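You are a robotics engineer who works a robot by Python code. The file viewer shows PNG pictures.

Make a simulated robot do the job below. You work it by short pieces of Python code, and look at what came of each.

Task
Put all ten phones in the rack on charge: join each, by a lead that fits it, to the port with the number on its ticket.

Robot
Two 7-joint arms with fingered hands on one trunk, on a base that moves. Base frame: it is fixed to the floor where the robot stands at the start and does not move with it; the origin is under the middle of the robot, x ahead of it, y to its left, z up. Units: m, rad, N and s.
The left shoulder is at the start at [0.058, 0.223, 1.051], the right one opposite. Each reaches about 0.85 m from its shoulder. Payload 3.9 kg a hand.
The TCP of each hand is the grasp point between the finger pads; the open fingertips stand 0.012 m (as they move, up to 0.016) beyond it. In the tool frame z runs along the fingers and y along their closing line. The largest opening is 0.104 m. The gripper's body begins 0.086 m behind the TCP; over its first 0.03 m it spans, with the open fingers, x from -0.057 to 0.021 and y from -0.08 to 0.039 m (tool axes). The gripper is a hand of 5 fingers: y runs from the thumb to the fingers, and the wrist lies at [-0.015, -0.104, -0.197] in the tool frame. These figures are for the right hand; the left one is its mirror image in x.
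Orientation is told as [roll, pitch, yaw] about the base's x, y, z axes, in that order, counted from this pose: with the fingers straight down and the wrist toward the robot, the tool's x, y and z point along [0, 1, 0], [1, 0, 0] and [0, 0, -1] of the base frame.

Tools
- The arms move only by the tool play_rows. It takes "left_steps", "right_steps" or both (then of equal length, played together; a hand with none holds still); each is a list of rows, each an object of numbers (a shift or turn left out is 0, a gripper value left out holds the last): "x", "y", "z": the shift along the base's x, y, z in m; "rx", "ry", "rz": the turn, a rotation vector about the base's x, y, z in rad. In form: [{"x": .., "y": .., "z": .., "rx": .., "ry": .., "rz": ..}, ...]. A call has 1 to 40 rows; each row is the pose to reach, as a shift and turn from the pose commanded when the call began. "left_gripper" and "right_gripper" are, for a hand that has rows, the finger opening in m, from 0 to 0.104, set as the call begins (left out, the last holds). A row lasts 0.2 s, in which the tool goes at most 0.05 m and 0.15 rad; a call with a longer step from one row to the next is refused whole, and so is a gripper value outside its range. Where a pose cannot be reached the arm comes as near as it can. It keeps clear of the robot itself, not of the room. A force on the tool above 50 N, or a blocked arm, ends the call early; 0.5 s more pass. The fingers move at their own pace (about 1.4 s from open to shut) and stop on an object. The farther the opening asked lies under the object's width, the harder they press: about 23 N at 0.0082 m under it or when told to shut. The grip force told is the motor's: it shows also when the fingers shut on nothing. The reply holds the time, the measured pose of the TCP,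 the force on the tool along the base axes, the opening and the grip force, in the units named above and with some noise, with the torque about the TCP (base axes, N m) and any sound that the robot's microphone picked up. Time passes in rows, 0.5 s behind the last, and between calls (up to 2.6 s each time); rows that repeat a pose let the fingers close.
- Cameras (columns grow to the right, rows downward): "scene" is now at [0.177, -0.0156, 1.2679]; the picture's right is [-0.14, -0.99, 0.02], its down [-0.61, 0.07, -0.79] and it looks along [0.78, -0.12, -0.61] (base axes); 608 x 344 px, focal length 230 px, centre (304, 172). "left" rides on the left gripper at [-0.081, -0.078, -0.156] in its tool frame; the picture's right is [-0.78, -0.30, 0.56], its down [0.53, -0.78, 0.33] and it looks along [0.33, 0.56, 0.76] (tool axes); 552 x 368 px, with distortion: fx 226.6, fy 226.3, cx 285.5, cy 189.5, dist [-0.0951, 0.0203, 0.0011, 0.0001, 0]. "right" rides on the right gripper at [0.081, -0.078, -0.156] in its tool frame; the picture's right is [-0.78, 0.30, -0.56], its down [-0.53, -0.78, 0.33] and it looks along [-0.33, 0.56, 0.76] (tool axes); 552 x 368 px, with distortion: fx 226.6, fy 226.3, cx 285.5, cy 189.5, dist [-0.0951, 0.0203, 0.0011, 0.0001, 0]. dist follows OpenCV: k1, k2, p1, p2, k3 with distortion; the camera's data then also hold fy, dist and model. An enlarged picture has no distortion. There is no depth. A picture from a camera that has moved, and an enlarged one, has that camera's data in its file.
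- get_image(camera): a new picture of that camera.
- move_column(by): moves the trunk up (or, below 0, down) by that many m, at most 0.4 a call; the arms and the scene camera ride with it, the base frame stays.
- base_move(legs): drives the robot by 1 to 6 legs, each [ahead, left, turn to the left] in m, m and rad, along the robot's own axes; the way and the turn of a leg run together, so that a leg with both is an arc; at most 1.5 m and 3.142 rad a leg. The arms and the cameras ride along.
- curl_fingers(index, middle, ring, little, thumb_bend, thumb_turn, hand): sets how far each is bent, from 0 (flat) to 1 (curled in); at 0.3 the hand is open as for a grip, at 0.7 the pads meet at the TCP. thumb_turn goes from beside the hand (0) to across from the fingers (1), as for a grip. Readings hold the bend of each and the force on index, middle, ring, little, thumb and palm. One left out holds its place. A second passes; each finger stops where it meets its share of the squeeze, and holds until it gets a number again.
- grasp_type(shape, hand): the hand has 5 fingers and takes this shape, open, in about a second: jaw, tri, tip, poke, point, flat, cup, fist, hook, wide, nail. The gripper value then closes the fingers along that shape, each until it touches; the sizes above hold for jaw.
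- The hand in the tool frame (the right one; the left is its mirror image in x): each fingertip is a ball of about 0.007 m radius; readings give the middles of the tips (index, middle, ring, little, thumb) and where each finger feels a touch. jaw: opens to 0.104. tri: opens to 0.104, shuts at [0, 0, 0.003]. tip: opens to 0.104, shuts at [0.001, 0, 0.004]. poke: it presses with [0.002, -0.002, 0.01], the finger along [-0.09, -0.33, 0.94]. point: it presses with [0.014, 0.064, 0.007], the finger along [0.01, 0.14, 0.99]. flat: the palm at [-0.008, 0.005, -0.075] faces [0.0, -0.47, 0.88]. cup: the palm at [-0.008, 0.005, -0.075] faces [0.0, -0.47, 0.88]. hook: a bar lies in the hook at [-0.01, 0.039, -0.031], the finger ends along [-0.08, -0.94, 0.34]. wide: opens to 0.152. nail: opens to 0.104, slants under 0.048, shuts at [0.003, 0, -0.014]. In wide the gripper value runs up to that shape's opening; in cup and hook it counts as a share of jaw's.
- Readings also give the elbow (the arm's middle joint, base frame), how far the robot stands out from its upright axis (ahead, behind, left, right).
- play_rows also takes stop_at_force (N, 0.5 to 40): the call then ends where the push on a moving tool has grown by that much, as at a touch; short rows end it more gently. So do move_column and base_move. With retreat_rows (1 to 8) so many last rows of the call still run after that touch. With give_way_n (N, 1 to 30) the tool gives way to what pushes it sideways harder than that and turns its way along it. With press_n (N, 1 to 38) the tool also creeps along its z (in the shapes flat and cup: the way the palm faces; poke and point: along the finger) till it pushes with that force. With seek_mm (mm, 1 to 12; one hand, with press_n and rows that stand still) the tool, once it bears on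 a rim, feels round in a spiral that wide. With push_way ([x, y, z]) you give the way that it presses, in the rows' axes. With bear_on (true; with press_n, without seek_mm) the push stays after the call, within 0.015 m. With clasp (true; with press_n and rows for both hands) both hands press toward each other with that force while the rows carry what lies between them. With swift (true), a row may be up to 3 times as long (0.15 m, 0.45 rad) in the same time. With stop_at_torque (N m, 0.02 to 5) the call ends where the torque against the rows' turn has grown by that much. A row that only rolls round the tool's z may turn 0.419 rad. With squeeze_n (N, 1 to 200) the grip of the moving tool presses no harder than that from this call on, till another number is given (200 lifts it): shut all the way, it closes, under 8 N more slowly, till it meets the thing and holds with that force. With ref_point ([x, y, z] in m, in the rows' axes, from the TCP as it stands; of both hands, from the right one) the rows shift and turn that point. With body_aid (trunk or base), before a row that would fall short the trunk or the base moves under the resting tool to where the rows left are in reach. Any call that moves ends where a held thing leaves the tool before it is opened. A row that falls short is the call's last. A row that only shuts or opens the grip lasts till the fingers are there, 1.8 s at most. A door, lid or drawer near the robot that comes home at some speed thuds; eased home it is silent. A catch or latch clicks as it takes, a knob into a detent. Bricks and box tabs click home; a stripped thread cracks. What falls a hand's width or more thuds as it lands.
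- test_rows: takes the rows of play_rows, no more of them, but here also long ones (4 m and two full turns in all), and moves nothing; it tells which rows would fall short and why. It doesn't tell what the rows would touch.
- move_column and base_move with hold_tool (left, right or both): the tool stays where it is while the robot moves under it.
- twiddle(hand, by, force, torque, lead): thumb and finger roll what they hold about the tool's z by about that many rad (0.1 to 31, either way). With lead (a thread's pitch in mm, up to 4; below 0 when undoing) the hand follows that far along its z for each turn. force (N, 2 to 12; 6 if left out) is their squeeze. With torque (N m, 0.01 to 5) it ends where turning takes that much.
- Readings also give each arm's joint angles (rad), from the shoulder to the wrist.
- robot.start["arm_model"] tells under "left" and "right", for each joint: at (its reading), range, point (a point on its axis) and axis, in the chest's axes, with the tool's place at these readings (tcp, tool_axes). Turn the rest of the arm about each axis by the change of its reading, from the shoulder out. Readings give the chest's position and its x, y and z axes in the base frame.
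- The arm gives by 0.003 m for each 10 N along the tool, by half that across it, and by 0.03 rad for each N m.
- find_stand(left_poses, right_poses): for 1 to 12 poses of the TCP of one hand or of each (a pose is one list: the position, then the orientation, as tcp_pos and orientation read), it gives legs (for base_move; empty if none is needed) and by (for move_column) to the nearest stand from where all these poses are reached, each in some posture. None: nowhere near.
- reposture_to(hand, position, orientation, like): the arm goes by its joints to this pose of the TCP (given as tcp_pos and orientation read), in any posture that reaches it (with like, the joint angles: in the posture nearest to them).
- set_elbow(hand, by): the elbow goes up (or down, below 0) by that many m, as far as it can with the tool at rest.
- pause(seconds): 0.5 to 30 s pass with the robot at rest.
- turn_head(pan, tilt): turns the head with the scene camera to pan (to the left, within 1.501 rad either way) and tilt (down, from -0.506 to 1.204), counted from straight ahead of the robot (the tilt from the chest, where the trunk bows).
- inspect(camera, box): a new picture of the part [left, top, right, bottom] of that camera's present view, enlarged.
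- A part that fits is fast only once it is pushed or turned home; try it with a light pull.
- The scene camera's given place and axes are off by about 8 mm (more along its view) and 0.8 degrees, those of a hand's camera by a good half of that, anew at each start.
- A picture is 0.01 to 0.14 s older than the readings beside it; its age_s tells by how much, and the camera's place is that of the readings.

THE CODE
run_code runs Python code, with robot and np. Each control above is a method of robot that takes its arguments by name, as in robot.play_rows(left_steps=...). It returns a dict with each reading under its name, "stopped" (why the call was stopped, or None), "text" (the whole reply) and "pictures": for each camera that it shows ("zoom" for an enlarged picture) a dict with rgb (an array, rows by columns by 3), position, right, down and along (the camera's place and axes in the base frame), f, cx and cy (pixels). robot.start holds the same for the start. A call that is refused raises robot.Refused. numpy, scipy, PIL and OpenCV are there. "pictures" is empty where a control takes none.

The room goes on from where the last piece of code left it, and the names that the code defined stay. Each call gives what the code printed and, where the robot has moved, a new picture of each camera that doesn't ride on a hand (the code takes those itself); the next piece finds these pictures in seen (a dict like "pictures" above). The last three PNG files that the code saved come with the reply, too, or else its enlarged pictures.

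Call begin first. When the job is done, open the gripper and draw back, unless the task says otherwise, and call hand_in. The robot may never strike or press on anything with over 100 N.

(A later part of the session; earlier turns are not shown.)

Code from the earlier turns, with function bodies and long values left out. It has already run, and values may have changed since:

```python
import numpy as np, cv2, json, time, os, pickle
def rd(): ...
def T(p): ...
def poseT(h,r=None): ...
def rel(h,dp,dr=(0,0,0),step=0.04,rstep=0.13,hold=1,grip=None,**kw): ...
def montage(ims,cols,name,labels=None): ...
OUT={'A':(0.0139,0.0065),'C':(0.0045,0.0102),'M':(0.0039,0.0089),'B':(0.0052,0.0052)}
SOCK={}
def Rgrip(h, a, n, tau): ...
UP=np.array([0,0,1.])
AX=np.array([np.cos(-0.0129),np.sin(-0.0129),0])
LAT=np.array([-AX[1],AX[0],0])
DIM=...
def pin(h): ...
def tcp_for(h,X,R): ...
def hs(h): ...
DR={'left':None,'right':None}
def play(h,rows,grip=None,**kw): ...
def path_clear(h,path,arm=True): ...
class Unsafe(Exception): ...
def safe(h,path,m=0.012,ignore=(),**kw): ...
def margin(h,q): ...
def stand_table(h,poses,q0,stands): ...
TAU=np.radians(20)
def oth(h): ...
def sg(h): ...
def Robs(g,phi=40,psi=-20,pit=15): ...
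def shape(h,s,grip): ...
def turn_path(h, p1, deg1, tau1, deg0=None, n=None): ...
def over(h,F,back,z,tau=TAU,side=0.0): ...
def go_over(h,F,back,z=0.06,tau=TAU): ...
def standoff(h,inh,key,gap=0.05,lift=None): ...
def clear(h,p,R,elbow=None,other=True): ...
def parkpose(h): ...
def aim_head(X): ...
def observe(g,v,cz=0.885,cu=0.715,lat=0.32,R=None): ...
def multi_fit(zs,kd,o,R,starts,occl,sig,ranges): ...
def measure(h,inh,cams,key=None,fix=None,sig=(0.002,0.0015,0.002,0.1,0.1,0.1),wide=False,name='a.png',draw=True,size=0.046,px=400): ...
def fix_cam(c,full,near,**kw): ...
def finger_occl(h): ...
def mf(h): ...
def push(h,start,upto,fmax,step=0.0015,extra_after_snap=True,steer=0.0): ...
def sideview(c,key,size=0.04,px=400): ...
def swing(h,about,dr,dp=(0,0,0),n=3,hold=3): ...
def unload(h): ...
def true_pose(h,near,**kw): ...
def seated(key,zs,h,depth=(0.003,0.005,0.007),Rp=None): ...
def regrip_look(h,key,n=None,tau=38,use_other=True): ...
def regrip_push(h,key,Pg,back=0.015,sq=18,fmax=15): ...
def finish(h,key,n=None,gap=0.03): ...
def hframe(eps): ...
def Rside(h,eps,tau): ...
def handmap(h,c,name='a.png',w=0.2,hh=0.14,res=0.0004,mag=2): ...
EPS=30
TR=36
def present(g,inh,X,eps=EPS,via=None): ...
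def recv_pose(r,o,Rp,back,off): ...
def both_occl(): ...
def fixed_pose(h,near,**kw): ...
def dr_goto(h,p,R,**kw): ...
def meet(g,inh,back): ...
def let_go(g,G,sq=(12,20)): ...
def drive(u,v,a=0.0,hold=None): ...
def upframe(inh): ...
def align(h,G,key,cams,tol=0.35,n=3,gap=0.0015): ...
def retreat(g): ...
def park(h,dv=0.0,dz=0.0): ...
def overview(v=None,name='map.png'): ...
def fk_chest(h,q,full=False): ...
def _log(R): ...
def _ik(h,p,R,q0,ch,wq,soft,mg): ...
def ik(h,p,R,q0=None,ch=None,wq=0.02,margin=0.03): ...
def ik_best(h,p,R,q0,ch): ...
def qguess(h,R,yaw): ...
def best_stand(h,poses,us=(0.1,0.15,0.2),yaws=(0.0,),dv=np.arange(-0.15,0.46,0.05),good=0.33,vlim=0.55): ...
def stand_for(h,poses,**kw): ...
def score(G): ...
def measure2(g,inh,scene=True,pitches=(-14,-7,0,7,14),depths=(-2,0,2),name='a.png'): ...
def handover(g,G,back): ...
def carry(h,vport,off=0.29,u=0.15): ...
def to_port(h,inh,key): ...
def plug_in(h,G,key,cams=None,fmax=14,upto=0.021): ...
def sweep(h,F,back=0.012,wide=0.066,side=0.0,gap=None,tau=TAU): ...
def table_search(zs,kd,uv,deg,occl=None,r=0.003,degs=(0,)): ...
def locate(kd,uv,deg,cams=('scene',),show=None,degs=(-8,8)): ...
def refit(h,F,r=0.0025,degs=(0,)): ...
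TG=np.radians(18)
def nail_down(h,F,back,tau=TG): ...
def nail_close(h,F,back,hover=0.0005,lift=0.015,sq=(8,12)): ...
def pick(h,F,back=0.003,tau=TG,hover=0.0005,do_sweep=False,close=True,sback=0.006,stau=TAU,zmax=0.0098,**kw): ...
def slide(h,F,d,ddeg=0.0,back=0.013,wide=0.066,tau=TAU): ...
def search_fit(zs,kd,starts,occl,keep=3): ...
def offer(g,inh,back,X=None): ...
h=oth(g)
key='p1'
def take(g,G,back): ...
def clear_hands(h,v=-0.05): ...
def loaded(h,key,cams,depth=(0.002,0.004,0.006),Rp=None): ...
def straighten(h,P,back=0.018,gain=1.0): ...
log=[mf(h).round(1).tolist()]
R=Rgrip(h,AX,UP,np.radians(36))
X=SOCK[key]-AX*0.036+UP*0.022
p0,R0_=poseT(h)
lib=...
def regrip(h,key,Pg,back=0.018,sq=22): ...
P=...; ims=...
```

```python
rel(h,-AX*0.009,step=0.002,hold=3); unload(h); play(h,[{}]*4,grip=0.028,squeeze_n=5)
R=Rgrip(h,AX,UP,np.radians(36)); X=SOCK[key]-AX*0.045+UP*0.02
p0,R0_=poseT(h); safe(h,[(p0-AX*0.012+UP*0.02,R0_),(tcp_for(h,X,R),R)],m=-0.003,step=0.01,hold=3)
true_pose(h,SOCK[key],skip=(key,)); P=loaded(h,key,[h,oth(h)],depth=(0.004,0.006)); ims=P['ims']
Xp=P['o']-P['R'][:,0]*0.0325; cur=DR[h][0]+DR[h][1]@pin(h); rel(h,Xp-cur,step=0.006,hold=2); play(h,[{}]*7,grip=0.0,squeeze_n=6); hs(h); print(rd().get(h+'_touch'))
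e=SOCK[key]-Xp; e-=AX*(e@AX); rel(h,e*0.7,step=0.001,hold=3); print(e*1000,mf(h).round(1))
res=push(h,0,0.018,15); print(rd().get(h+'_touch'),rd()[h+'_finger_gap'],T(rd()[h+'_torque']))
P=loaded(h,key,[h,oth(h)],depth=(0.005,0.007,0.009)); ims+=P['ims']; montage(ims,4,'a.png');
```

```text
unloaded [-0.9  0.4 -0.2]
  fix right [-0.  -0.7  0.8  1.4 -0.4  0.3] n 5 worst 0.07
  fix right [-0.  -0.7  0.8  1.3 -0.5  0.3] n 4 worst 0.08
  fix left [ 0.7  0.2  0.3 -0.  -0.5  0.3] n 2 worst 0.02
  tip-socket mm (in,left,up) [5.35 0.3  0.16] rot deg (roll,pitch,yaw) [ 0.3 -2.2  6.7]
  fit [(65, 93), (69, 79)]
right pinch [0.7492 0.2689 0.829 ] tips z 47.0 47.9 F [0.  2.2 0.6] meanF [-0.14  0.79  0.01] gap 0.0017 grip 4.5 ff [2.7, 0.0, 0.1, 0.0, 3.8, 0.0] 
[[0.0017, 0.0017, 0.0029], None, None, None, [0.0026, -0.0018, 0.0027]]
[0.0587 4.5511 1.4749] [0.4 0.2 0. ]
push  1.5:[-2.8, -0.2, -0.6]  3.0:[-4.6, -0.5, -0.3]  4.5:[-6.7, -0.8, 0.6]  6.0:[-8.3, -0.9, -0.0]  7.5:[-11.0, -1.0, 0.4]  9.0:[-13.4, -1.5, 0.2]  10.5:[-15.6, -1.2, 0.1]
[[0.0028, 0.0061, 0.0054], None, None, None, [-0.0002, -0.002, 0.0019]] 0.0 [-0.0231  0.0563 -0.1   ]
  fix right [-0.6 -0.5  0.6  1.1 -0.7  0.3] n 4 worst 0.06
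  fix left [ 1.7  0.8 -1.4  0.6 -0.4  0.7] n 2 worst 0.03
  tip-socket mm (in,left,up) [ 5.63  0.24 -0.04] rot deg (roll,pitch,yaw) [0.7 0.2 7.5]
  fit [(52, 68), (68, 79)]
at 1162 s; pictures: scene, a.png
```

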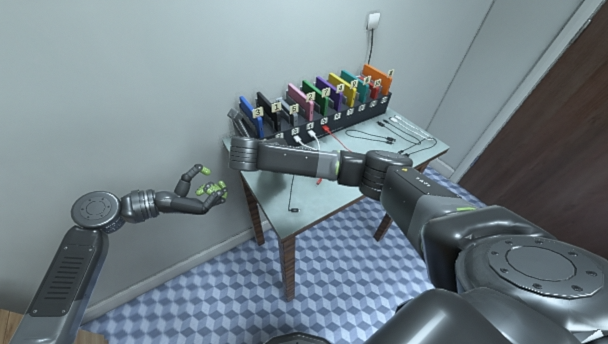

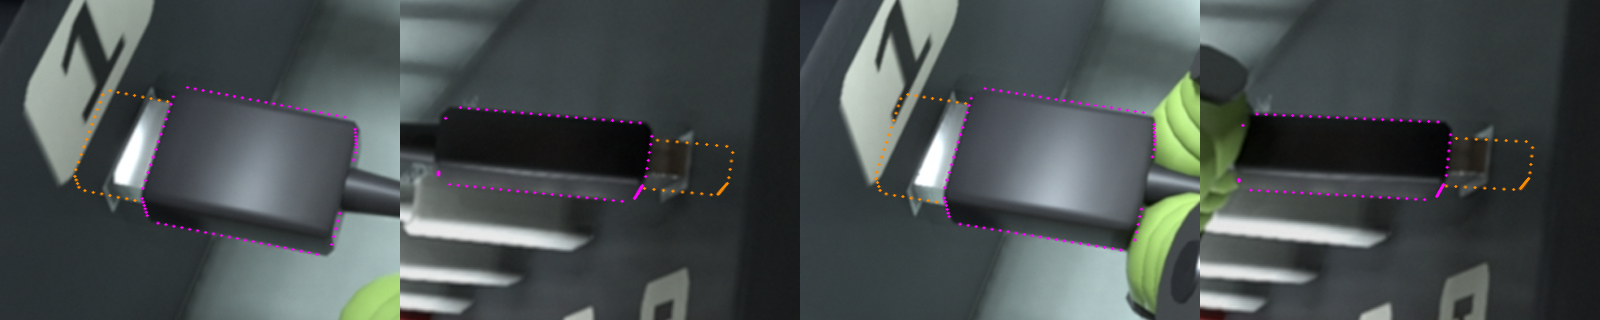

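```python
import glob
src={}
import re
files=sorted(glob.glob('/workdir/runs/start0/lib*.py'), key=lambda s:int(re.findall(r'lib(\d+)',s)[0]))
import ast
for f in files:
    t=open(f).read()
    tr=ast.parse(t)
    for n in tr.body:
        if isinstance(n,ast.FunctionDef):
            src[n.name]=(f.split('/')[-1],ast.get_source_segment(t,n))
print(len(src))
print([(k,v[0],len(v[1])) for k,v in src.items()])
open('/workdir/runs/start0/all_a.txt','w').write('\n\n'.join(v[1] for v in src.values()))
```

```text
169
[('rpy2R', 'lib0.py', 59), ('R2rpy', 'lib0.py', 60), ('unit', 'lib0.py', 60), ('rv', 'lib0.py', 48), ('save', 'lib0.py', 87), ('camR', 'lib1.py', 65), ('ray', 'lib1.py', 585), ('proj', 'lib1.py', 437), ('tri', 'lib1.py', 259), ('onplane', 'lib1.py', 149), ('onz', 'lib1.py', 47), ('fk_chest', 'lib36.py', 342), ('upd', 'lib2.py', 62), ('rd', 'lib2.py', 24), ('chest', 'lib2.py', 100), ('pose', 'lib2.py', 96), ('fk', 'lib2.py', 96), ('T', 'lib3.py', 39), ('B', 'lib3.py', 37), ('poseT', 'lib3.py', 60), ('camT', 'lib3.py', 114), ('forceT', 'lib3.py', 63), ('row', 'lib3.py', 144), ('brief', 'lib3.py', 298), ('play', 'lib18.py', 440), ('mkrows', 'lib3.py', 264), ('rel', 'lib3.py', 127), ('delta', 'lib3.py', 142), ('goto', 'lib7.py', 259), ('test', 'lib3.py', 106), ('pose6', 'lib3.py', 73), ('shot', 'lib8.py', 419), ('baseT', 'lib3.py', 85), ('montage', 'lib4.py', 466), ('rectify', 'lib4.py', 480), ('kind', 'lib19.py', 78), ('cal', 'lib7.py', 324), ('templ', 'lib5.py', 330), ('peak', 'lib5.py', 265), ('find_socket', 'lib19.py', 841), ('zoom_at', 'lib5.py', 226), ('visible', 'lib5.py', 215), ('strip', 'lib5.py', 72), ('collect', 'lib5.py', 567), ('blank', 'lib6.py', 53), ('chestT', 'lib6.py', 58), ('fkT', 'lib6.py', 51), ('ik', 'lib36.py', 159), ('RT_rpy', 'lib6.py', 30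), ('camaxes', 'lib6.py', 158), ('fakecam', 'lib6.py', 206), ('Rgrip', 'lib6.py', 280), ('dirv', 'lib6.py', 83), ('fit_cal', 'lib7.py', 2246), ('notes', 'lib10.py', 342), ('mirR', 'lib7.py', 59), ('settle', 'lib7.py', 53), ('view', 'lib8.py', 52), ('grid', 'lib8.py', 732), ('topmap', 'lib8.py', 743), ('jpath', 'lib9.py', 404), ('follow', 'lib9.py', 940), ('jgoto', 'lib9.py', 306), ('base_to', 'lib10.py', 406), ('tcp_for', 'lib12.py', 47), ('pinch', 'lib12.py', 49), ('chat', 'lib10.py', 144), ('rbox', 'lib11.py', 391), ('cyl', 'lib11.py', 185), ('parts', 'lib11.py', 179), ('samples', 'lib11.py', 1129), ('bil', 'lib11.py', 153), ('prep', 'lib11.py', 332), ('fit_plug', 'lib41.py', 2823), ('overlay', 'lib11.py', 763), ('Rflat', 'lib11.py', 73), ('ypr', 'lib11.py', 74), ('on_table', 'lib11.py', 165), ('pin', 'lib12.py', 48), ('tips', 'lib12.py', 90), ('upright', 'lib12.py', 217), ('look', 'lib12.py', 308), ('hs', 'lib12.py', 294), ('seg_dist', 'lib13.py', 118), ('finger_occl', 'lib25.py', 648), ('hand_pose', 'lib13.py', 59), ('measure', 'lib24.py', 1881), ('locate', 'lib41.py', 290), ('touch_down', 'lib14.py', 123), ('Rsock', 'lib15.py', 299), ('plug_now', 'lib15.py', 107), ('move_for', 'lib15.py', 120), ('target', 'lib15.py', 82), ('errs', 'lib15.py', 327), ('fix_view', 'lib16.py', 740), ('apply_fix', 'lib17.py', 136), ('fix_cam', 'lib24.py', 379), ('step_to', 'lib18.py', 291), ('spheres', 'lib19.py', 266), ('boxd', 'lib19.py', 136), ('clear', 'lib21.py', 173), ('path_clear', 'lib19.py', 672), ('safe', 'lib19.py', 549), ('margin', 'lib19.py', 119), ('ik_best', 'lib36.py', 99), ('stand_table', 'lib19.py', 392), ('oth', 'lib20.py', 52), ('sg', 'lib20.py', 40), ('Robs', 'lib20.py', 192), ('parkpose', 'lib21.py', 185), ('park', 'lib35.py', 356), ('shape', 'lib20.py', 177), ('turn_path',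 'lib20.py', 505), ('over', 'lib20.py', 153), ('go_over', 'lib20.py', 214), ('refit', 'lib41.py', 218), ('sweep', 'lib40.py', 381), ('nail_down', 'lib41.py', 645), ('nail_close', 'lib41.py', 819), ('observe', 'lib23.py', 267), ('standoff', 'lib20.py', 184), ('drive', 'lib32.py', 488), ('aim_head', 'lib21.py', 216), ('multi_fit', 'lib24.py', 425), ('mf', 'lib25.py', 84), ('push', 'lib25.py', 577), ('sideview', 'lib25.py', 120), ('swing', 'lib26.py', 237), ('unload', 'lib27.py', 187), ('true_pose', 'lib27.py', 196), ('seated', 'lib27.py', 616), ('regrip_look', 'lib27.py', 691), ('regrip_push', 'lib27.py', 667), ('finish', 'lib27.py', 410), ('hframe', 'lib28.py', 95), ('Rside', 'lib28.py', 77), ('handmap', 'lib28.py', 239), ('present', 'lib30.py', 608), ('recv_pose', 'lib30.py', 127), ('both_occl', 'lib30.py', 99), ('fixed_pose', 'lib30.py', 197), ('measure2', 'lib37.py', 1011), ('dr_goto', 'lib30.py', 105), ('meet', 'lib30.py', 295), ('take', 'lib43.py', 1055), ('let_go', 'lib31.py', 594), ('upframe', 'lib33.py', 101), ('align', 'lib34.py', 349), ('retreat', 'lib35.py', 94), ('overview', 'lib35.py', 146), ('_log', 'lib36.py', 166), ('_ik', 'lib36.py', 1092), ('qguess', 'lib36.py', 454), ('best_stand', 'lib36.py', 641), ('stand_for', 'lib36.py', 142), ('pick', 'lib41.py', 800), ('score', 'lib37.py', 57), ('search_fit', 'lib42.py', 372), ('handover', 'lib38.py', 507), ('carry', 'lib38.py', 437), ('to_port', 'lib38.py', 256), ('plug_in', 'lib38.py', 432), ('clear_hands', 'lib44.py', 197), ('offer', 'lib42.py', 178), ('table_search', 'lib41.py', 452), ('slide', 'lib41.py', 652), ('loaded', 'lib45.py', 880), ('straighten', 'lib45.py', 261), ('regrip', 'lib46.py', 605)]
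at 1162 s; pictures: none, as the robot has not moved
```

```python
def show(*ns):
    for n in ns: print(src[n][1]); print()
show('rel','row','mkrows','play','goto','brief','notes','settle','hs','tips','pin','pinch','tcp_for','Rgrip','dirv','Rsock','plug_now','move_for','target','errs','step_to','measure','fit_plug','push','swing','unload','true_pose','seated','finish','loaded','straighten','regrip','sideview')
```

```text
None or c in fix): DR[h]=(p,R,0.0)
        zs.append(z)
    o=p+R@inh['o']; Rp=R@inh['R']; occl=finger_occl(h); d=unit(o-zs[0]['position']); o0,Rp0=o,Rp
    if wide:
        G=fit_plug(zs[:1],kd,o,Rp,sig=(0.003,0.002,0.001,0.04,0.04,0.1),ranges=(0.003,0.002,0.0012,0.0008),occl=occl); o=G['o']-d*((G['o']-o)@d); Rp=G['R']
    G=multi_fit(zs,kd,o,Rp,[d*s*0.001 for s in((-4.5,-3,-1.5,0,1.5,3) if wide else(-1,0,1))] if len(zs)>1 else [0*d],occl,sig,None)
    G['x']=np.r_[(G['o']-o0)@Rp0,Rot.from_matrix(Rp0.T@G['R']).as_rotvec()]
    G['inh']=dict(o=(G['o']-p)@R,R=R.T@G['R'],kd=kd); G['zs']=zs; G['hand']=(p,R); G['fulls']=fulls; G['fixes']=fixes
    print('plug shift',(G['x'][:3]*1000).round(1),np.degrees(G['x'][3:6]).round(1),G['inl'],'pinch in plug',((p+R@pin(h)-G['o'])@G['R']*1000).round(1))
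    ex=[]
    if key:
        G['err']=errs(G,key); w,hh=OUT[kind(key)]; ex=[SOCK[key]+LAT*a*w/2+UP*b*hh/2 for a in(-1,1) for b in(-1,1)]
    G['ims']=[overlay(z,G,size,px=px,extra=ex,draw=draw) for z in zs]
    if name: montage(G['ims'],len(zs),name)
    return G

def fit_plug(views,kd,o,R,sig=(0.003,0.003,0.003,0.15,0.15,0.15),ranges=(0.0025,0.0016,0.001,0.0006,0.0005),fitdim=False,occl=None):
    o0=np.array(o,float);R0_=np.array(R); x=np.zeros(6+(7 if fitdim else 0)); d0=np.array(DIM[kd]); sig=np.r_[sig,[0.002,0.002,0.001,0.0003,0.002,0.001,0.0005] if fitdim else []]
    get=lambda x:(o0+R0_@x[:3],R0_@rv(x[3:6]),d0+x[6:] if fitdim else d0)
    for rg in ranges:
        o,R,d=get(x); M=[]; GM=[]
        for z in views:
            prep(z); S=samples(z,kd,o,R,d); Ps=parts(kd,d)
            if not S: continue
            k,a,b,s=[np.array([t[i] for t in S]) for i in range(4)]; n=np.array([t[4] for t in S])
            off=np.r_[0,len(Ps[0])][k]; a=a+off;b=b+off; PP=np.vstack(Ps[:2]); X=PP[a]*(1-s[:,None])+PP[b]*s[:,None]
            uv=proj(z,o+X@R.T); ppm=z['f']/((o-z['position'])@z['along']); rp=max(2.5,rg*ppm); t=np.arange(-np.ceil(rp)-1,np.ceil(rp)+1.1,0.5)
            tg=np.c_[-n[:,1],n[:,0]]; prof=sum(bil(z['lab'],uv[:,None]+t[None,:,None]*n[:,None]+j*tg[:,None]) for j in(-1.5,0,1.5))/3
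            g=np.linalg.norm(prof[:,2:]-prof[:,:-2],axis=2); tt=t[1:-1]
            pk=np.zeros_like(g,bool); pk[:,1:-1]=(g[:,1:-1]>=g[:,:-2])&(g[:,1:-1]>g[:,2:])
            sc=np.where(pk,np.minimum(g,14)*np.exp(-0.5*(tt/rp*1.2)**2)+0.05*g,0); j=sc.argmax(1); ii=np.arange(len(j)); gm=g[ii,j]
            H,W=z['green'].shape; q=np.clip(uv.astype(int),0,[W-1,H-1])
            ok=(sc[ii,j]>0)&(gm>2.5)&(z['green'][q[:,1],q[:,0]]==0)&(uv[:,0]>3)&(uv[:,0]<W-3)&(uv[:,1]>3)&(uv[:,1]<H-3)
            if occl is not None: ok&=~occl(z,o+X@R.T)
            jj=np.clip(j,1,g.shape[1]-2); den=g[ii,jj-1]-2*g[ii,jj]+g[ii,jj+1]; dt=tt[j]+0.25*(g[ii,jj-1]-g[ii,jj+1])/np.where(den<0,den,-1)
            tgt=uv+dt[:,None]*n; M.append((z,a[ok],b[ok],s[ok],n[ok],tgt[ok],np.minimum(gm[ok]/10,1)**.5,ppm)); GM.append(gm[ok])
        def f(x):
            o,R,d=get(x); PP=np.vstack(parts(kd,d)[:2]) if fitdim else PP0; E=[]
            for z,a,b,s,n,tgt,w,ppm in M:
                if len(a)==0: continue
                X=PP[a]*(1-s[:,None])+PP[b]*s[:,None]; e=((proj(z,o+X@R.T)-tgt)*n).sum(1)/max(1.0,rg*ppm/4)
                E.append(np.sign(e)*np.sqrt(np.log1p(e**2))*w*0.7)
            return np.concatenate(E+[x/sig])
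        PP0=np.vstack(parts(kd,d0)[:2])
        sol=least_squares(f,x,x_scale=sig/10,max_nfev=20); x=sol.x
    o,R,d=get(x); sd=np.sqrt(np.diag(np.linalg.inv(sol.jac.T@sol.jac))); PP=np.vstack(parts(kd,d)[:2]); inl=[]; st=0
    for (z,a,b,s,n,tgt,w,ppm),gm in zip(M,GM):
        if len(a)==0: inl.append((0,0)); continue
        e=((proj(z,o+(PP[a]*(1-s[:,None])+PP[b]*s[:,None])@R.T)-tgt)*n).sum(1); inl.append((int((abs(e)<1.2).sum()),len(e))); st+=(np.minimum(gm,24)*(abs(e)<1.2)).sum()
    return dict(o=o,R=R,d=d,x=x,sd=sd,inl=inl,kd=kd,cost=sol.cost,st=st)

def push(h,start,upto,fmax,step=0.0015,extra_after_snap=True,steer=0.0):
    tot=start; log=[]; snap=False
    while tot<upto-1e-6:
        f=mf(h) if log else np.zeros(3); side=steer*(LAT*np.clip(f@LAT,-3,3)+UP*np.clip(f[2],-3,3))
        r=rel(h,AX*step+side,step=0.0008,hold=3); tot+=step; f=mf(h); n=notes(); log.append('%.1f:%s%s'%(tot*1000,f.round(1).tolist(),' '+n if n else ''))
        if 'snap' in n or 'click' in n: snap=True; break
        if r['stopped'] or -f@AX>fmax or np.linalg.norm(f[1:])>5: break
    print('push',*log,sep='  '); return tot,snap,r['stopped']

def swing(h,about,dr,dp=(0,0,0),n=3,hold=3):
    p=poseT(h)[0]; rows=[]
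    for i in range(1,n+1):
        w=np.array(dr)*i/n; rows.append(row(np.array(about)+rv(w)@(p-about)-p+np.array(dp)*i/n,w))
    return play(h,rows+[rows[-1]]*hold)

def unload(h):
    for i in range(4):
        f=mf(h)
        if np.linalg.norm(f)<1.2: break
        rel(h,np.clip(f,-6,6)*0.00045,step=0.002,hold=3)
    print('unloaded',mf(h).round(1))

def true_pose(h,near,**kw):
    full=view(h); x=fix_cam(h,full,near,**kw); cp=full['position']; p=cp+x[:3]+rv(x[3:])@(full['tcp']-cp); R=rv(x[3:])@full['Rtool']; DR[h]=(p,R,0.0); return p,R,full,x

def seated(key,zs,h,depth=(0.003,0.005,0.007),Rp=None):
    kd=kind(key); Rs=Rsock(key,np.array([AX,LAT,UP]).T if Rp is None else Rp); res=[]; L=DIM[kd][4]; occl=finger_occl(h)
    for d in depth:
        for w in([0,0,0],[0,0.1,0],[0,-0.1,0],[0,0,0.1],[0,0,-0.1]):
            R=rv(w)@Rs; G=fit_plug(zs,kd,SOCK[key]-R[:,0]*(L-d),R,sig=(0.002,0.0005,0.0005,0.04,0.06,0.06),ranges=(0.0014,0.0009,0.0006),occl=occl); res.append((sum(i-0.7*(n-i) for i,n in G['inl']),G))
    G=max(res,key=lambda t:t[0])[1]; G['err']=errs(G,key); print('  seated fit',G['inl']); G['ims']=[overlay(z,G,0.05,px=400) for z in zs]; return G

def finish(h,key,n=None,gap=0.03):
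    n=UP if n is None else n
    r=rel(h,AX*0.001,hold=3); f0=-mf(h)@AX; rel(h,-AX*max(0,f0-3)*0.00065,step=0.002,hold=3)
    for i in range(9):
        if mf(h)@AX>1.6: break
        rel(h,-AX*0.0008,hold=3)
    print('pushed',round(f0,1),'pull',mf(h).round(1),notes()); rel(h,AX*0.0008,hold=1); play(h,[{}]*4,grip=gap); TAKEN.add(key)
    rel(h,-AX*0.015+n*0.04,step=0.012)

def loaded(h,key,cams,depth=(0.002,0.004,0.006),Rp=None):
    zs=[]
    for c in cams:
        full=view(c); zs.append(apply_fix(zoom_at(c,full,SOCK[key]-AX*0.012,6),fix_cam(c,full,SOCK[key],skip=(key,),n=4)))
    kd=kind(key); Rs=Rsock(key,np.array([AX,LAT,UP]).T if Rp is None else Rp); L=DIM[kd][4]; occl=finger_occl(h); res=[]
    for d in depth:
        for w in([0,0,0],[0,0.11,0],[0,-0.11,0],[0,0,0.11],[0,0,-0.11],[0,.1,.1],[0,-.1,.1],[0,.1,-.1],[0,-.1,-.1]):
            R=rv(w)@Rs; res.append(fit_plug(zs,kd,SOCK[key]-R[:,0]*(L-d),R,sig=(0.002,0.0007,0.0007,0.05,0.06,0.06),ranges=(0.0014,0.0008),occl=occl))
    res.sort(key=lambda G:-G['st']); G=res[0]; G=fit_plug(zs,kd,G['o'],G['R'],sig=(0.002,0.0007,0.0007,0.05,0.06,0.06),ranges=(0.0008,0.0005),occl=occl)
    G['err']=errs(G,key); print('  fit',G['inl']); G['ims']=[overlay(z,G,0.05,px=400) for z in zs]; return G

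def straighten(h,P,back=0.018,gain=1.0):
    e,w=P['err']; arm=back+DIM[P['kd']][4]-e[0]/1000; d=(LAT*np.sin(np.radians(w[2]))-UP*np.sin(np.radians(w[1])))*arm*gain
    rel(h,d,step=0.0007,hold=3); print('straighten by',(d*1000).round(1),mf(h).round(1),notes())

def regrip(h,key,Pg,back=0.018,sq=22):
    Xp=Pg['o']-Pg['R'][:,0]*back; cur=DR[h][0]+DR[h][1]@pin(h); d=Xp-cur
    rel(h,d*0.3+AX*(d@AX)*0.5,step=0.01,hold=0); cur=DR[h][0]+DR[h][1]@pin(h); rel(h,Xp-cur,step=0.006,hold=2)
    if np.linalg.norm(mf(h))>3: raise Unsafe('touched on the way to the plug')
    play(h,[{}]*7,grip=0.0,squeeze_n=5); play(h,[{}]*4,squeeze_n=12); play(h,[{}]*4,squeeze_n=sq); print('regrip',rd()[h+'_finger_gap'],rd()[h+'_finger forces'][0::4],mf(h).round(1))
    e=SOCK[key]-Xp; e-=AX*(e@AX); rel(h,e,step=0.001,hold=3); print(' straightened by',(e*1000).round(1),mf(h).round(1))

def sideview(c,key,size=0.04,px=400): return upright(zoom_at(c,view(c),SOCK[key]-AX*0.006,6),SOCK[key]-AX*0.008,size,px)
at 1162 s; pictures: none, as the robot has not moved
```

```python
show('observe','standoff','Robs','fix_view','apply_fix','fix_cam','align','carry','to_port','plug_in','clear_hands','overview','retreat','park','parkpose','drive','aim_head','pick','offer','present','meet','recv_pose','measure2','take','let_go','handover','upframe','nail_down','nail_close','sweep','over','go_over','refit','locate','table_search')
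```

```text
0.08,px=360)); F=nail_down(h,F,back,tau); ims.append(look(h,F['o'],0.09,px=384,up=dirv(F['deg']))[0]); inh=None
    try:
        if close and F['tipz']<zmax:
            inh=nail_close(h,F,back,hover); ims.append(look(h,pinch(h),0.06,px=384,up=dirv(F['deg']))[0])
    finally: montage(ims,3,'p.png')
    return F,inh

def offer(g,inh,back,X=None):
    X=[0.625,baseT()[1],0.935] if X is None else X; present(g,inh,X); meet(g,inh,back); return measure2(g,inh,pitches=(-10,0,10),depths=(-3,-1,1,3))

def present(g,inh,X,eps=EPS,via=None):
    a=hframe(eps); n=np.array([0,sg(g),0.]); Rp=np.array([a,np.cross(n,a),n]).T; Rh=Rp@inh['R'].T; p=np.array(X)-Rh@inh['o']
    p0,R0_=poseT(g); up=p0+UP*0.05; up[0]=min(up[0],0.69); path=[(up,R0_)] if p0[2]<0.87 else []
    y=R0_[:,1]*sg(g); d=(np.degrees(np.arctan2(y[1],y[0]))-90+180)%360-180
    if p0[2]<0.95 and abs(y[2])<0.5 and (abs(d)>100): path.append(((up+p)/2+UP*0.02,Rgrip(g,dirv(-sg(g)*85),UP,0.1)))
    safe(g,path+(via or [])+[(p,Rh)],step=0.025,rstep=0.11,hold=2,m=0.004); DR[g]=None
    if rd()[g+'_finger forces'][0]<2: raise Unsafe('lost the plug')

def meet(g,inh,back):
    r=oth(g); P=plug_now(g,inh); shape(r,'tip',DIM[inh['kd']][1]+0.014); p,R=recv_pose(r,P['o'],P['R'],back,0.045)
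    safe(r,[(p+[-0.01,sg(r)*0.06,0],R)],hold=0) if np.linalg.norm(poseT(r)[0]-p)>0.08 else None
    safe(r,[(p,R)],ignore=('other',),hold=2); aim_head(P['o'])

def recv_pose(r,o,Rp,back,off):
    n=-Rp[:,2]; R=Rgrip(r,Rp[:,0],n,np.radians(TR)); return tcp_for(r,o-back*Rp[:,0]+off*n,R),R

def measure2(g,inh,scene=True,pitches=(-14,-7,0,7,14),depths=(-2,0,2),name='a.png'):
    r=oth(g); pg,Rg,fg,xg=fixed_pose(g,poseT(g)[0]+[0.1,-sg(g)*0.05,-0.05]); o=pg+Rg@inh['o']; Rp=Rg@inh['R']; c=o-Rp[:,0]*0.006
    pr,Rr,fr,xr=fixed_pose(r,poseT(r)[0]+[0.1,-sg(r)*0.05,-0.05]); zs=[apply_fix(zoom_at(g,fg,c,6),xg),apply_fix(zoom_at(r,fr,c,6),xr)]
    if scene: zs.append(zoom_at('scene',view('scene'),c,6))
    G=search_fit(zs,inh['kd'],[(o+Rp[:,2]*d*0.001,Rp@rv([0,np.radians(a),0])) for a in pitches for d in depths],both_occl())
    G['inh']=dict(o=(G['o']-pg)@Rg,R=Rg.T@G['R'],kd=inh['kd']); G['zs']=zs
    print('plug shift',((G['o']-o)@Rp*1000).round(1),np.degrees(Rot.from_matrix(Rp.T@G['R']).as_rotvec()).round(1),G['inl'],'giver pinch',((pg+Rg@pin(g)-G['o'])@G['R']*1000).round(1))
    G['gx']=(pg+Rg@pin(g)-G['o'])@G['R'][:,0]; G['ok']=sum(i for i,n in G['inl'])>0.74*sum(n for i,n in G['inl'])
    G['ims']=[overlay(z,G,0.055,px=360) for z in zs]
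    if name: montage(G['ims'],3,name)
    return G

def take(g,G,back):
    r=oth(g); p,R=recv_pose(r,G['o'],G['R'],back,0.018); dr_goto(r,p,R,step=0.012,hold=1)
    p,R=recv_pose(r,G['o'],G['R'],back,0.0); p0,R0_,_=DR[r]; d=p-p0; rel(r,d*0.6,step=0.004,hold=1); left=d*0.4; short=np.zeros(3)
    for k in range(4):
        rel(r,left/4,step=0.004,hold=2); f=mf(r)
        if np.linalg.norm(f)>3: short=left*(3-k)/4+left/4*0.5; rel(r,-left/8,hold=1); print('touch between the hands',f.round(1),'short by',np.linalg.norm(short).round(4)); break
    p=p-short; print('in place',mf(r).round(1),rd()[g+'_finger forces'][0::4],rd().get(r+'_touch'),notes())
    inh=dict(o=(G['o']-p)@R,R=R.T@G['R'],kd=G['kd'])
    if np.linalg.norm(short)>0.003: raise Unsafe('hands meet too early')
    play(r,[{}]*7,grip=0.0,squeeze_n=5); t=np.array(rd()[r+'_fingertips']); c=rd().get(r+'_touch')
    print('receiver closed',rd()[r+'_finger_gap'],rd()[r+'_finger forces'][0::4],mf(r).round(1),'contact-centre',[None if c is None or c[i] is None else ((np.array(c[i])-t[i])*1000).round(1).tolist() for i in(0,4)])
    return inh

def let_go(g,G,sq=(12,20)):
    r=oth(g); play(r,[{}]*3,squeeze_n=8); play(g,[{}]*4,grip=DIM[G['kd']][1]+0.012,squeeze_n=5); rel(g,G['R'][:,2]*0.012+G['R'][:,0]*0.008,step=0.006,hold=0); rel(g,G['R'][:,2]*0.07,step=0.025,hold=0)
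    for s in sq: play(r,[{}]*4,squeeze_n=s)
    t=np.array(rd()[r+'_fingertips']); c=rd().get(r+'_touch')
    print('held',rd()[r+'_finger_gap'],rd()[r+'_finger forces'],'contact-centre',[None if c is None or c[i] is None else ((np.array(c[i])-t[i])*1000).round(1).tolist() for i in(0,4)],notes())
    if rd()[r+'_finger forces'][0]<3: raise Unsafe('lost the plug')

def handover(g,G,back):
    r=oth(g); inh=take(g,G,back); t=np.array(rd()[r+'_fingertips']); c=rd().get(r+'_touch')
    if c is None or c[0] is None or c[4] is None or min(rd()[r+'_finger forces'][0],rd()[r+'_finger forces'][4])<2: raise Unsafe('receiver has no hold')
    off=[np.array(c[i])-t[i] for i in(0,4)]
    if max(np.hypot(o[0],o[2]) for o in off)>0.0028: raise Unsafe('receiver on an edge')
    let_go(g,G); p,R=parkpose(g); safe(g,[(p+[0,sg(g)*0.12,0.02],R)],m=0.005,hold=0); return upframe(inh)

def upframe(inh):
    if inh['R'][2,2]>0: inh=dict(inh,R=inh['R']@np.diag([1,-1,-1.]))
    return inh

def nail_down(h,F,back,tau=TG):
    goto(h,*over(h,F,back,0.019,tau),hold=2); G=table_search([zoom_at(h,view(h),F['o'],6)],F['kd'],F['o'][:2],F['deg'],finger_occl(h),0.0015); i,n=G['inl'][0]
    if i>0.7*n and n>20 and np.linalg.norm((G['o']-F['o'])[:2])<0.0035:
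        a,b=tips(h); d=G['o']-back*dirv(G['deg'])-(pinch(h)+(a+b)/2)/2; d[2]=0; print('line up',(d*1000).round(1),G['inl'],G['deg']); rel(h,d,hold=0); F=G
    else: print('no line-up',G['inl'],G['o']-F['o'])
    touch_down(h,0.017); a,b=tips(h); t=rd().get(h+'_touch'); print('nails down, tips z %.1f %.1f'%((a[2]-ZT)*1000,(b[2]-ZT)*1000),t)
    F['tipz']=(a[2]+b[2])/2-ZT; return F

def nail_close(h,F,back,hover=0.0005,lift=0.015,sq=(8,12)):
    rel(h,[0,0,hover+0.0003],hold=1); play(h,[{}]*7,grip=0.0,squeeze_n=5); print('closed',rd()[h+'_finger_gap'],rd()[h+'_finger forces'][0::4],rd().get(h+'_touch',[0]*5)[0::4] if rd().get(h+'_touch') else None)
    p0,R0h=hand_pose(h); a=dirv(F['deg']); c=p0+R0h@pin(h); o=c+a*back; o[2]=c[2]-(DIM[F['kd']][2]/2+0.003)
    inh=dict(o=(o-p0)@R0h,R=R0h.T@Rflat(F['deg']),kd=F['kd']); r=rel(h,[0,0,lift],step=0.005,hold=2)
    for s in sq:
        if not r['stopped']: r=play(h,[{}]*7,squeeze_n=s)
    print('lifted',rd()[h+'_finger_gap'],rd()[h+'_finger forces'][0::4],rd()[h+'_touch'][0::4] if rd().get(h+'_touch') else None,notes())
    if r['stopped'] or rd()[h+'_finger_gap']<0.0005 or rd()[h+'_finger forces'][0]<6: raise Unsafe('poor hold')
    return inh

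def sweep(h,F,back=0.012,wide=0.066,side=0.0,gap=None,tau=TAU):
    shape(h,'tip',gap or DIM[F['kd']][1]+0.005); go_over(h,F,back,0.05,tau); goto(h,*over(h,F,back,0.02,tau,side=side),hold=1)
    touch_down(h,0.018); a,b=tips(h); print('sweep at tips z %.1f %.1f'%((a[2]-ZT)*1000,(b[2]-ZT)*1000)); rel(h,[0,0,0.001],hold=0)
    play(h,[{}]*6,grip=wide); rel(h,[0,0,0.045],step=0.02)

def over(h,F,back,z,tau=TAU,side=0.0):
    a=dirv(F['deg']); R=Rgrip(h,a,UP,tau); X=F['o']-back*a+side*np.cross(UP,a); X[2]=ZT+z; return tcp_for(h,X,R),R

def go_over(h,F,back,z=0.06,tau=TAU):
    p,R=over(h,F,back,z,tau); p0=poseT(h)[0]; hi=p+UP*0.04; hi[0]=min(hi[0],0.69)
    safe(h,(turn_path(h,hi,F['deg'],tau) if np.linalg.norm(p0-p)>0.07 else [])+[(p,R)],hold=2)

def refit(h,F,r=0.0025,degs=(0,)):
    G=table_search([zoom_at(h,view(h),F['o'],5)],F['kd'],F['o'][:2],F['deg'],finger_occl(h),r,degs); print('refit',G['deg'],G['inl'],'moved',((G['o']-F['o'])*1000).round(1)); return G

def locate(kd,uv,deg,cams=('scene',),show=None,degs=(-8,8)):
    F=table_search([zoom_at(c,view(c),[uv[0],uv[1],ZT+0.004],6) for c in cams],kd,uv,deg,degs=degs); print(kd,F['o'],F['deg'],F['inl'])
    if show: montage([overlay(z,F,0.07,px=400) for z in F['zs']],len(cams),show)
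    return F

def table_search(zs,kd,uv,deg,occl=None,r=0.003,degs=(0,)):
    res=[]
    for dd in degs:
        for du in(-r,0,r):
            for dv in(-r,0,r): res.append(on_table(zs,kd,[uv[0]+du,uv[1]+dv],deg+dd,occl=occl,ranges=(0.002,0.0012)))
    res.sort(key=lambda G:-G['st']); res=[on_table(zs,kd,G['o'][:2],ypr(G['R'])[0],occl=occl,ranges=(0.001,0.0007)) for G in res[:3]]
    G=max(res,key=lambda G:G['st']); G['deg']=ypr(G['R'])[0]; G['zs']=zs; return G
at 1162 s; pictures: none, as the robot has not moved
```

```python
def dump(fn,*ns): open('/workdir/runs/start0/'+fn,'w').write('\n'.join(src[n][1] for n in ns))
dump('d1.txt','rel','row','mkrows','play','goto','brief','notes','settle','hs','tips','pin','pinch','tcp_for','Rgrip','dirv','Rsock','plug_now','move_for','target','errs','step_to','measure','observe','standoff','Robs','fix_view','apply_fix','fix_cam','align','carry','to_port','plug_in','clear_hands','overview','retreat','park','parkpose','drive','aim_head','pick','dr_goto','fixed_pose','hand_pose','mf')
dump('d2.txt','spheres','boxd','clear','path_clear','safe','follow','jpath','margin','ik','_ik','ik_best','qguess','best_stand','stand_for','shape','turn_path','finger_occl','hframe','Rside','handmap','topmap','grid','look','upright','overlay','zoom_at','view','shot','parts','kind','find_socket','touch_down','slide','multi_fit','search_fit','montage')
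import os; print(os.path.getsize('/workdir/runs/start0/d1.txt'),os.path.getsize('/workdir/runs/start0/d2.txt'))
print(DIM,OUT,EPS,TR,TG,TAU); print({k:v.round(4).tolist() for k,v in SOCK.items() if k[0] in 'ps'}); print(AX,LAT,UP)
```

```text
12267 14218
{'A': [0.0233, 0.0158, 0.008, 0.001, 0.009, 0.012, 0.0045], 'C': [0.021, 0.0112, 0.0065, 0.001, 0.0067, 0.0083, 0.0025], 'M': [0.02, 0.0105, 0.0063, 0.001, 0.0055, 0.0068, 0.0018], 'B': [0.02, 0.008, 0.007, 0.0012, 0.009, 0.0035, 0.0035]} {'A': (0.0139, 0.0065), 'C': (0.0045, 0.0102), 'M': (0.0039, 0.0089), 'B': (0.0052, 0.0052)} 30 36 0.3141592653589793 0.3490658503988659
{'s1': [0.7812, 0.2719, 0.9121], 'p1': [0.7852, 0.2719, 0.8316], 's2': [0.7805, 0.212, 0.912], 'p2': [0.7845, 0.2119, 0.8316], 's3': [0.7797, 0.152, 0.8996], 'p3': [0.7837, 0.152, 0.8316], 's4': [0.7789, 0.0921, 0.9121], 'p4': [0.7829, 0.092, 0.8316], 's5': [0.7781, 0.0321, 0.9121], 'p5': [0.7821, 0.0321, 0.8316], 's6': [0.7773, -0.0278, 0.9121], 'p6': [0.7813, -0.0279, 0.8316], 's7': [0.7765, -0.0878, 0.9121], 'p7': [0.7805, -0.0878, 0.8316], 's8': [0.7757, -0.1477, 0.9121], 'p8': [0.7798, -0.1478, 0.8316], 's9': [0.775, -0.2076, 0.8996], 'p9': [0.779, -0.2077, 0.8316], 's10': [0.7742, -0.2675, 0.9121], 'p10': [0.7782, -0.2677, 0.8316]}
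[ 0.9999 -0.0129  0.    ] [0.0129 0.9999 0.    ] [0. 0. 1.]
at 1162 s; pictures: none, as the robot has not moved
```

View /workdir/runs/start0/d1.txt

```text
     1	def rel(h,dp,dr=(0,0,0),step=0.04,rstep=0.13,hold=1,grip=None,**kw):
     2	    return play(h,mkrows(dp,dr,step,rstep,hold),grip,**kw)
     3	def row(dp,dr=(0,0,0)):
     4	    a=B(dp);b=B(dr); return dict(x=float(a[0]),y=float(a[1]),z=float(a[2]),rx=float(b[0]),ry=float(b[1]),rz=float(b[2]))
     5	def mkrows(dp,dr,step=0.04,rstep=0.13,hold=0,n=None):
     6	    dp=np.array(dp,float);dr=np.array(dr,float)
     7	    n=n or max(1,int(np.ceil(max(np.linalg.norm(dp)/step,np.linalg.norm(dr)/rstep)-1e-9)))
     8	    return [row(dp*i/n,dr*i/n) for i in range(1,n+1)]+[row(dp,dr)]*hold
     9	def play(h,rows,grip=None,**kw):
    10	    r=_play0(h,rows,grip,**kw)
    11	    if DR[h] is not None:
    12	        if r.get('stopped') or 'short' in notes() or 'press_n' in kw or 'give_way_n' in kw: DR[h]=None
    13	        else:
    14	            w=rows[-1]; dp=T([w.get(k,0) for k in 'xyz']); dr=T([w.get(k,0) for k in('rx','ry','rz')]); p,R,tr=DR[h]
    15	            tr+=np.linalg.norm(dp)+0.1*np.linalg.norm(dr); DR[h]=(p+dp,rv(dr)@R,tr) if tr<0.1 else None
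    16	    return r
    17	def goto(h,p,R=None,quiet=False,**kw):
    18	    dp,dr=delta(h,p,R); r=rel(h,dp,dr,**kw); e,er=delta(h,p,R); n=notes()
    19	    if not quiet and (np.linalg.norm(e)>0.003 or np.linalg.norm(er)>0.02 or n): print('goto',h,'err',(e*1000).round(1),er.round(3),n)
    20	    return r
    21	def brief(r=None,hs=('left','right')):
    22	    r=r or rd()
    23	    for h in hs:
    24	        p,R=poseT(h,r)
    25	        print(h,'p',p,'rpy',R2rpy(R).round(3),'F',forceT(h,r).round(1),'gap',r[h+'_finger_gap'],'grip',r[h+'_grip_force'],'q',r[h+'_joint angles'])
    26	    if r.get('stopped'): print('STOPPED:',r['stopped'])
    27	def notes(r=None):
    28	    r=r or rd(); out=[]
    29	    for l in r['text'].split('\n'):
    30	        k=l.split(':')[0]
    31	        if 'joints allow a turn' in k: continue
    32	        if k not in r or k in('stopped',) or not any(k.startswith(x) for x in('left_','right_','time_s','trunk','robot x','stands','chest','head')): out.append(l)
    33	    return ' | '.join(out)
    34	def settle(s=0.5): return upd(robot.pause(seconds=s))
    35	def hs(h):
    36	    r=rd(); a,b=tips(h); print(h,'pinch',pinch(h),'tips z %.1f %.1f'%((a[2]-ZT)*1000,(b[2]-ZT)*1000),'F',forceT(h).round(1),'meanF',T(r[h+'_mean force']).round(2) if h+'_mean force' in r else None,'gap',r[h+'_finger_gap'],'grip',r[h+'_grip_force'],'ff',r[h+'_finger forces'],notes())
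    37	def tips(h):
    38	    p,R=poseT(h); t=np.array(rd()[h+'_fingertips']); return p+R@t[0],p+R@t[4]
    39	def pin(h): return PINS[rd()[h+'_shape']]*MIR[h]
    40	def pinch(h):
    41	    p,R=poseT(h); return p+R@pin(h)
    42	def tcp_for(h,X,R): return np.array(X)-R@pin(h)
    43	def Rgrip(h,a,n,tau):
    44	    # a: plug axis towards the tip; n: side of the plug where the hand is; tau: lean back
    45	    a=unit(a); n=unit(n-a*(np.dot(n,a))); x=np.cos(tau)*a+np.sin(tau)*n; z=np.sin(tau)*a-np.cos(tau)*n
    46	    if h=='left': x=-x
    47	    return np.array([x,np.cross(z,x),z]).T
    48	def dirv(deg): return np.array([np.cos(np.radians(deg)),np.sin(np.radians(deg)),0])
    49	def Rsock(key,Rp):
    50	    # the socket's frame, in the roll nearest to the plug's
    51	    kd=kind(key)
    52	    if kd=='B':
    53	        y=unit(Rp[:,1]-AX*(AX@Rp[:,1])); return np.array([AX,y,np.cross(AX,y)]).T
    54	    y=LAT if kd=='A' else UP
    55	    y=y if y@Rp[:,1]>=0 else -y
    56	    return np.array([AX,y,np.cross(AX,y)]).T
    57	def plug_now(h,inh):
    58	    p,R=hand_pose(h); return dict(o=p+R@inh['o'],R=R@inh['R'],kd=inh['kd'],hand=(p,R))
    59	def move_for(G,o_t,R_t):
    60	    p=G['hand'][0]; dR=R_t@G['R'].T; return o_t+dR@(p-G['o'])-p,Rot.from_matrix(dR).as_rotvec()
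    61	def target(G,key,gap): return SOCK[key]-AX*(DIM[G['kd']][4]+gap),Rsock(key,G['R'])
    62	def errs(G,key):
    63	    Rs=Rsock(key,G['R']); tip=G['o']+G['R'][:,0]*DIM[G['kd']][4]; e=tip-SOCK[key]
    64	    w=np.degrees(Rot.from_matrix(G['R']@Rs.T).as_rotvec()); e=np.array([e@AX,e@LAT,e[2]])*1000; w=np.array([w@AX,w@LAT,w[2]])
    65	    print('  tip-socket mm (in,left,up)',e.round(2),'rot deg (roll,pitch,yaw)',w.round(1)); return e,w
    66	def step_to(h,G,key,gap,rot=1.0,**kw):
    67	    Rs=Rsock(key,G['R']); dr=Rot.from_matrix(Rs@G['R'].T).as_rotvec()*rot; tip=G['o']+G['R'][:,0]*DIM[G['kd']][4]; p=G['hand'][0]
    68	    dp=SOCK[key]-AX*gap+rv(dr)@(p-tip)-p
    69	    kw.setdefault('step',0.01); kw.setdefault('hold',2); return rel(h,dp,dr,**kw)
    70	def measure(h,inh,cams,key=None,fix=None,sig=(0.002,0.0015,0.002,0.1,0.1,0.1),wide=False,name='a.png',draw=True,size=0.046,px=400):
    71	    fulls={c:view(c) for c in cams}; p,R=(fulls[h]['tcp'],fulls[h]['Rtool']) if h in fulls else hand_pose(h)
    72	    o=p+R@inh['o']; zs=[]; fixes={}; kd=inh['kd']
    73	    for c in cams:
    74	        z=zoom_at(c,fulls[c],o+R@inh['R'][:,0]*0.002,6); x=None
    75	        if key and (fix is None or c in fix): x=fix_cam(c,fulls[c],SOCK[key])
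    76	        elif c==h and DR[h] is not None:
    77	            dR=DR[h][1]@R.T; cp=fulls[c]['position']; x=np.r_[DR[h][0]+dR@(cp-p)-cp,Rot.from_matrix(dR).as_rotvec()]
    78	        if x is not None:
    79	            z=apply_fix(z,x); fixes[c]=x
    80	            if c==h:
    81	                cp=fulls[c]['position']; p=cp+x[:3]+rv(x[3:])@(p-cp); R=rv(x[3:])@R
    82	                if key and (fix is None or c in fix): DR[h]=(p,R,0.0)
    83	        zs.append(z)
    84	    o=p+R@inh['o']; Rp=R@inh['R']; occl=finger_occl(h); d=unit(o-zs[0]['position']); o0,Rp0=o,Rp
    85	    if wide:
    86	        G=fit_plug(zs[:1],kd,o,Rp,sig=(0.003,0.002,0.001,0.04,0.04,0.1),ranges=(0.003,0.002,0.0012,0.0008),occl=occl); o=G['o']-d*((G['o']-o)@d); Rp=G['R']
    87	    G=multi_fit(zs,kd,o,Rp,[d*s*0.001 for s in((-4.5,-3,-1.5,0,1.5,3) if wide else(-1,0,1))] if len(zs)>1 else [0*d],occl,sig,None)
    88	    G['x']=np.r_[(G['o']-o0)@Rp0,Rot.from_matrix(Rp0.T@G['R']).as_rotvec()]
    89	    G['inh']=dict(o=(G['o']-p)@R,R=R.T@G['R'],kd=kd); G['zs']=zs; G['hand']=(p,R); G['fulls']=fulls; G['fixes']=fixes
    90	    print('plug shift',(G['x'][:3]*1000).round(1),np.degrees(G['x'][3:6]).round(1),G['inl'],'pinch in plug',((p+R@pin(h)-G['o'])@G['R']*1000).round(1))
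    91	    ex=[]
    92	    if key:
    93	        G['err']=errs(G,key); w,hh=OUT[kind(key)]; ex=[SOCK[key]+LAT*a*w/2+UP*b*hh/2 for a in(-1,1) for b in(-1,1)]
    94	    G['ims']=[overlay(z,G,size,px=px,extra=ex,draw=draw) for z in zs]
    95	    if name: montage(G['ims'],len(zs),name)
    96	    return G
    97	def observe(g,v,cz=0.885,cu=0.715,lat=0.32,R=None):
    98	    R=Robs(g) if R is None else R; c=np.array([cu+0.013*v,v+sg(g)*lat,cz]); p=c-R@(CAMP*MIR[g])
    99	    safe(g,[(p+[-0.02,sg(g)*0.09,0.02],R),(p,R)] if np.linalg.norm(poseT(g)[0]-p)>0.08 else [(p,R)],hold=2); DR[g]=None
   100	def standoff(h,inh,key,gap=0.05,lift=None):
   101	    Rs=Rsock(key,rv(np.zeros(3))@np.array([AX,LAT,UP]).T); Rh=Rs@inh['R'].T; p=SOCK[key]-AX*(gap+DIM[inh['kd']][4])-Rh@inh['o']; return p,Rh
   102	def Robs(g,phi=40,psi=-20,pit=15):
   103	    R=rv([0,0,np.radians(psi)])@rv([np.radians(pit),0,0])@Rgrip('right',dirv(0),[0,-1,0],0)@rv([0,0,np.radians(phi)])
   104	    return R if g=='right' else mirR(R)
   105	def fix_view(c,keys,search=0.005,thr=0.6,full=None,verbose=False):
   106	    # shift of the camera's place that makes the seen sockets fit
   107	    full=full or view(c); A=np.eye(3)/0.002**2; b=np.zeros(3); used=[]
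   108	    for k in keys:
   109	        X=SOCK[k]
   110	        if not visible(full,X,5): continue
   111	        z=zoom_at(c,full,X,6); Y,s,_=find_socket(z,X,kind(k),search); d=unit(Y-z['position'])
   112	        if s<thr: used.append((k,round(s,2),'no')); continue
   113	        M=np.eye(3)-np.outer(d,d); A+=M/0.0001**2; b+=M@(X-Y)/0.0001**2; used.append((k,round(s,2),M,X-Y))
   114	    e=np.linalg.solve(A,b)
   115	    if verbose: print(c,'shift',(e*1000).round(2),[(u[0],u[1],round(float(np.linalg.norm(u[2]@(u[3]-e))*1000),2)) if len(u)==4 else u for u in used])
   116	    return e,full
   117	def apply_fix(z,x):
   118	    q=dict(z); q['position']=z['position']+x[:3]; R=rv(x[3:])@camR(z); q['right'],q['down'],q['along']=R.T; return q
   119	def fix_cam(c,full,near,**kw):
   120	    s=io.StringIO()
   121	    with contextlib.redirect_stdout(s): x=_fc(c,full,near,**kw)
   122	    t=s.getvalue(); good=eval(t[t.index('[(') :t.index(')]')+2]) if '[(' in t and '[]' not in t else []
   123	    print('  fix',c,(x*1000).round(1),'n',len(good),'worst',max([g[2] for g in good],default=None))
   124	    if len(good)<2: print('   FEW LANDMARKS',t)
   125	    return x
   126	def align(h,G,key,cams,tol=0.35,n=3,gap=0.0015):
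   127	    step_to(h,G,key,gap+0.001,rot=0.8)
   128	    for i in range(n):
   129	        G=measure(h,G['inh'],cams,key,name=None); e,w=G['err']
   130	        if max(abs(e[1]),abs(e[2]))<tol and abs(w).max()<3: break
   131	        step_to(h,G,key,gap,rot=0.6 if abs(w).max()>2.5 else 0.0)
   132	    else: print('NOT SETTLED')
   133	    return G
   134	def carry(h,vport,off=0.29,u=0.15):
   135	    b=baseT(); vt=float(np.clip(vport-sg(h)*off,-0.53,0.53)); db=vt-b[1]; dh=vport-poseT(h)[0][1]; ride=np.sign(db)*min(abs(db),abs(dh)) if db*dh>0 else 0.0
   136	    if (db-ride)*sg(h)>0.03:   # the hand would end up across the body: move it out first
   137	        p,R=poseT(h); safe(h,[(p+[0,dh-ride,0],R)],step=0.02)
   138	    if abs(ride)>0.03: drive(u,b[1]+ride)
   139	    if abs(baseT()[1]-vt)>0.03: drive(u,vt,hold=h)
   140	def to_port(h,inh,key):
   141	    carry(h,SOCK[key][1]); p,R=standoff(h,inh,key,0.035); safe(h,[(p+[-0.02,0,0.05],R),(p,R)],step=0.02,rstep=0.1,hold=2,m=0.004)
   142	    observe(oth(h),SOCK[key][1],lat=0.33); return measure(h,inh,[h,oth(h)],key,wide=True,name='a.png')
   143	def plug_in(h,G,key,cams=None,fmax=14,upto=0.021):
   144	    if score(G)<0.45*sum(n for i,n in G['inl']): raise Unsafe('poor fit')
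   145	    G=align(h,G,key,cams or [h,oth(h)]); ims=G['ims']; e,w=G['err']
   146	    if max(abs(e[1]),abs(e[2]))>0.7: montage(ims,3,'a.png'); raise Unsafe('not aligned')
   147	    step_to(h,G,key,0.0005,rot=0.0,hold=1); res=push(h,-0.0005,upto,fmax,steer=0.0001)
   148	    montage(ims+[sideview(oth(h),key)],3,'a.png'); return G,res
   149	def clear_hands(h,v=-0.05):
   150	    g=oth(h); retreat(g); park(h,0.15,0.04); p,R=parkpose(g); safe(g,[(p+[0,0,0.03],R)],ignore=('room',)); drive(0.15,v); park('right',0.22,0.06); park('left',0.22,0.06)
   151	def overview(v=None,name='map.png'):
   152	    aim_head([0.66,baseT()[1]*0.3 if v is None else v,0.8]); return topmap(name,res=0.0007,c=(0.63,0),h=0.34)
   153	def retreat(g):
   154	    p0,R0_=poseT(g); safe(g,[(p0+[-0.03,sg(g)*0.09,0.03],R0_)],m=0.003,hold=0)
   155	def park(h,dv=0.0,dz=0.0):
   156	    p,R=poseT(h); path=[]
   157	    if p[0]>0.69 or p[2]<0.9: p=np.array([min(p[0],0.69),p[1],max(p[2],0.91)]); path.append((p,R))
   158	    pp,Rp=parkpose(h); pp=pp+[0,sg(h)*dv,dz]
   159	    if Rot.from_matrix(Rp@R.T).magnitude()>2.2: path.append(((p+pp)/2,Rgrip(h,dirv(-sg(h)*90+np.degrees(baseT()[2])),UP,0.2)))
   160	    safe(h,path+[(pp,Rp)],m=0.0)
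   161	def parkpose(h):
   162	    b=baseT(); R=rv([0,0,b[2]]); Rr=rpy2R((0.5,-0.3,0.1)); p=np.r_[b[:2],0]+R@[0.46,sg(h)*0.17,1.0]
   163	    p[0]=min(p[0],0.66); return p,R@(Rr if h=='right' else mirR(Rr))
   164	def drive(u,v,a=0.0,hold=None):
   165	    for h,i in(('left',2),('right',3)):
   166	        for k in range(3):
   167	            if h!=hold and sg(h)*v+rd()['stands out'][i]>1.03 and T(rd()[h+'_elbow'])[2]>0.9: upd(robot.set_elbow(hand=h,by=-0.09))
   168	    so=rd()['stands out']
   169	    if (hold!='left' and v+so[2]>1.05) or (hold!='right' and v-so[3]<-1.05): raise Unsafe(f'stands out {so}')
   170	    base_to(u,v,a,**({'hold_tool':hold} if hold else {})); DR.update(left=None,right=None); print('base',baseT(),notes())
   171	def aim_head(X):
   172	    c,C=chestT(); d=C.T@(np.array(X)-(c+C@[0.13,0,0.24])); upd(robot.turn_head(pan=float(np.clip(np.arctan2(d[1],d[0]),-1.4,1.4)),tilt=float(np.clip(np.arctan2(-d[2],np.hypot(d[0],d[1])),-0.5,1.2))))
   173	def pick(h,F,back=0.003,tau=TG,hover=0.0005,do_sweep=False,close=True,sback=0.006,stau=TAU,zmax=0.0098,**kw):
   174	    ims=[]
   175	    if do_sweep:
   176	        shape(h,'tip',DIM[F['kd']][1]+0.005); go_over(h,F,sback,0.055,stau); F=refit(h,F); sweep(h,F,back=sback,tau=stau,**kw); shape(h,'nail',DIM[F['kd']][1]+0.006); go_over(h,F,back,0.05,tau); F=refit(h,F,degs=(-6,6))
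   177	    else: shape(h,'nail',DIM[F['kd']][1]+0.006); go_over(h,F,back,0.05,tau); F=refit(h,F)
   178	    ims.append(overlay(F['zs'][0],F,0.08,px=360)); F=nail_down(h,F,back,tau); ims.append(look(h,F['o'],0.09,px=384,up=dirv(F['deg']))[0]); inh=None
   179	    try:
   180	        if close and F['tipz']<zmax:
   181	            inh=nail_close(h,F,back,hover); ims.append(look(h,pinch(h),0.06,px=384,up=dirv(F['deg']))[0])
   182	    finally: montage(ims,3,'p.png')
   183	    return F,inh
   184	def dr_goto(h,p,R,**kw):
   185	    p0,R0_,_=DR[h]; return rel(h,p-p0,Rot.from_matrix(R@R0_.T).as_rotvec(),**kw)
   186	def fixed_pose(h,near,**kw):
   187	    full=view(h); x=fix_cam(h,full,near,**kw); cp=full['position']; p=cp+x[:3]+rv(x[3:])@(full['tcp']-cp); R=rv(x[3:])@full['Rtool']; DR[h]=(p,R,0.0); return p,R,full,x
   188	def hand_pose(h):
   189	    z=shot(h); return z['tcp'],z['Rtool']
   190	def mf(h): return T(rd()[h+'_mean force']) if h+'_mean force' in rd() else forceT(h)
```

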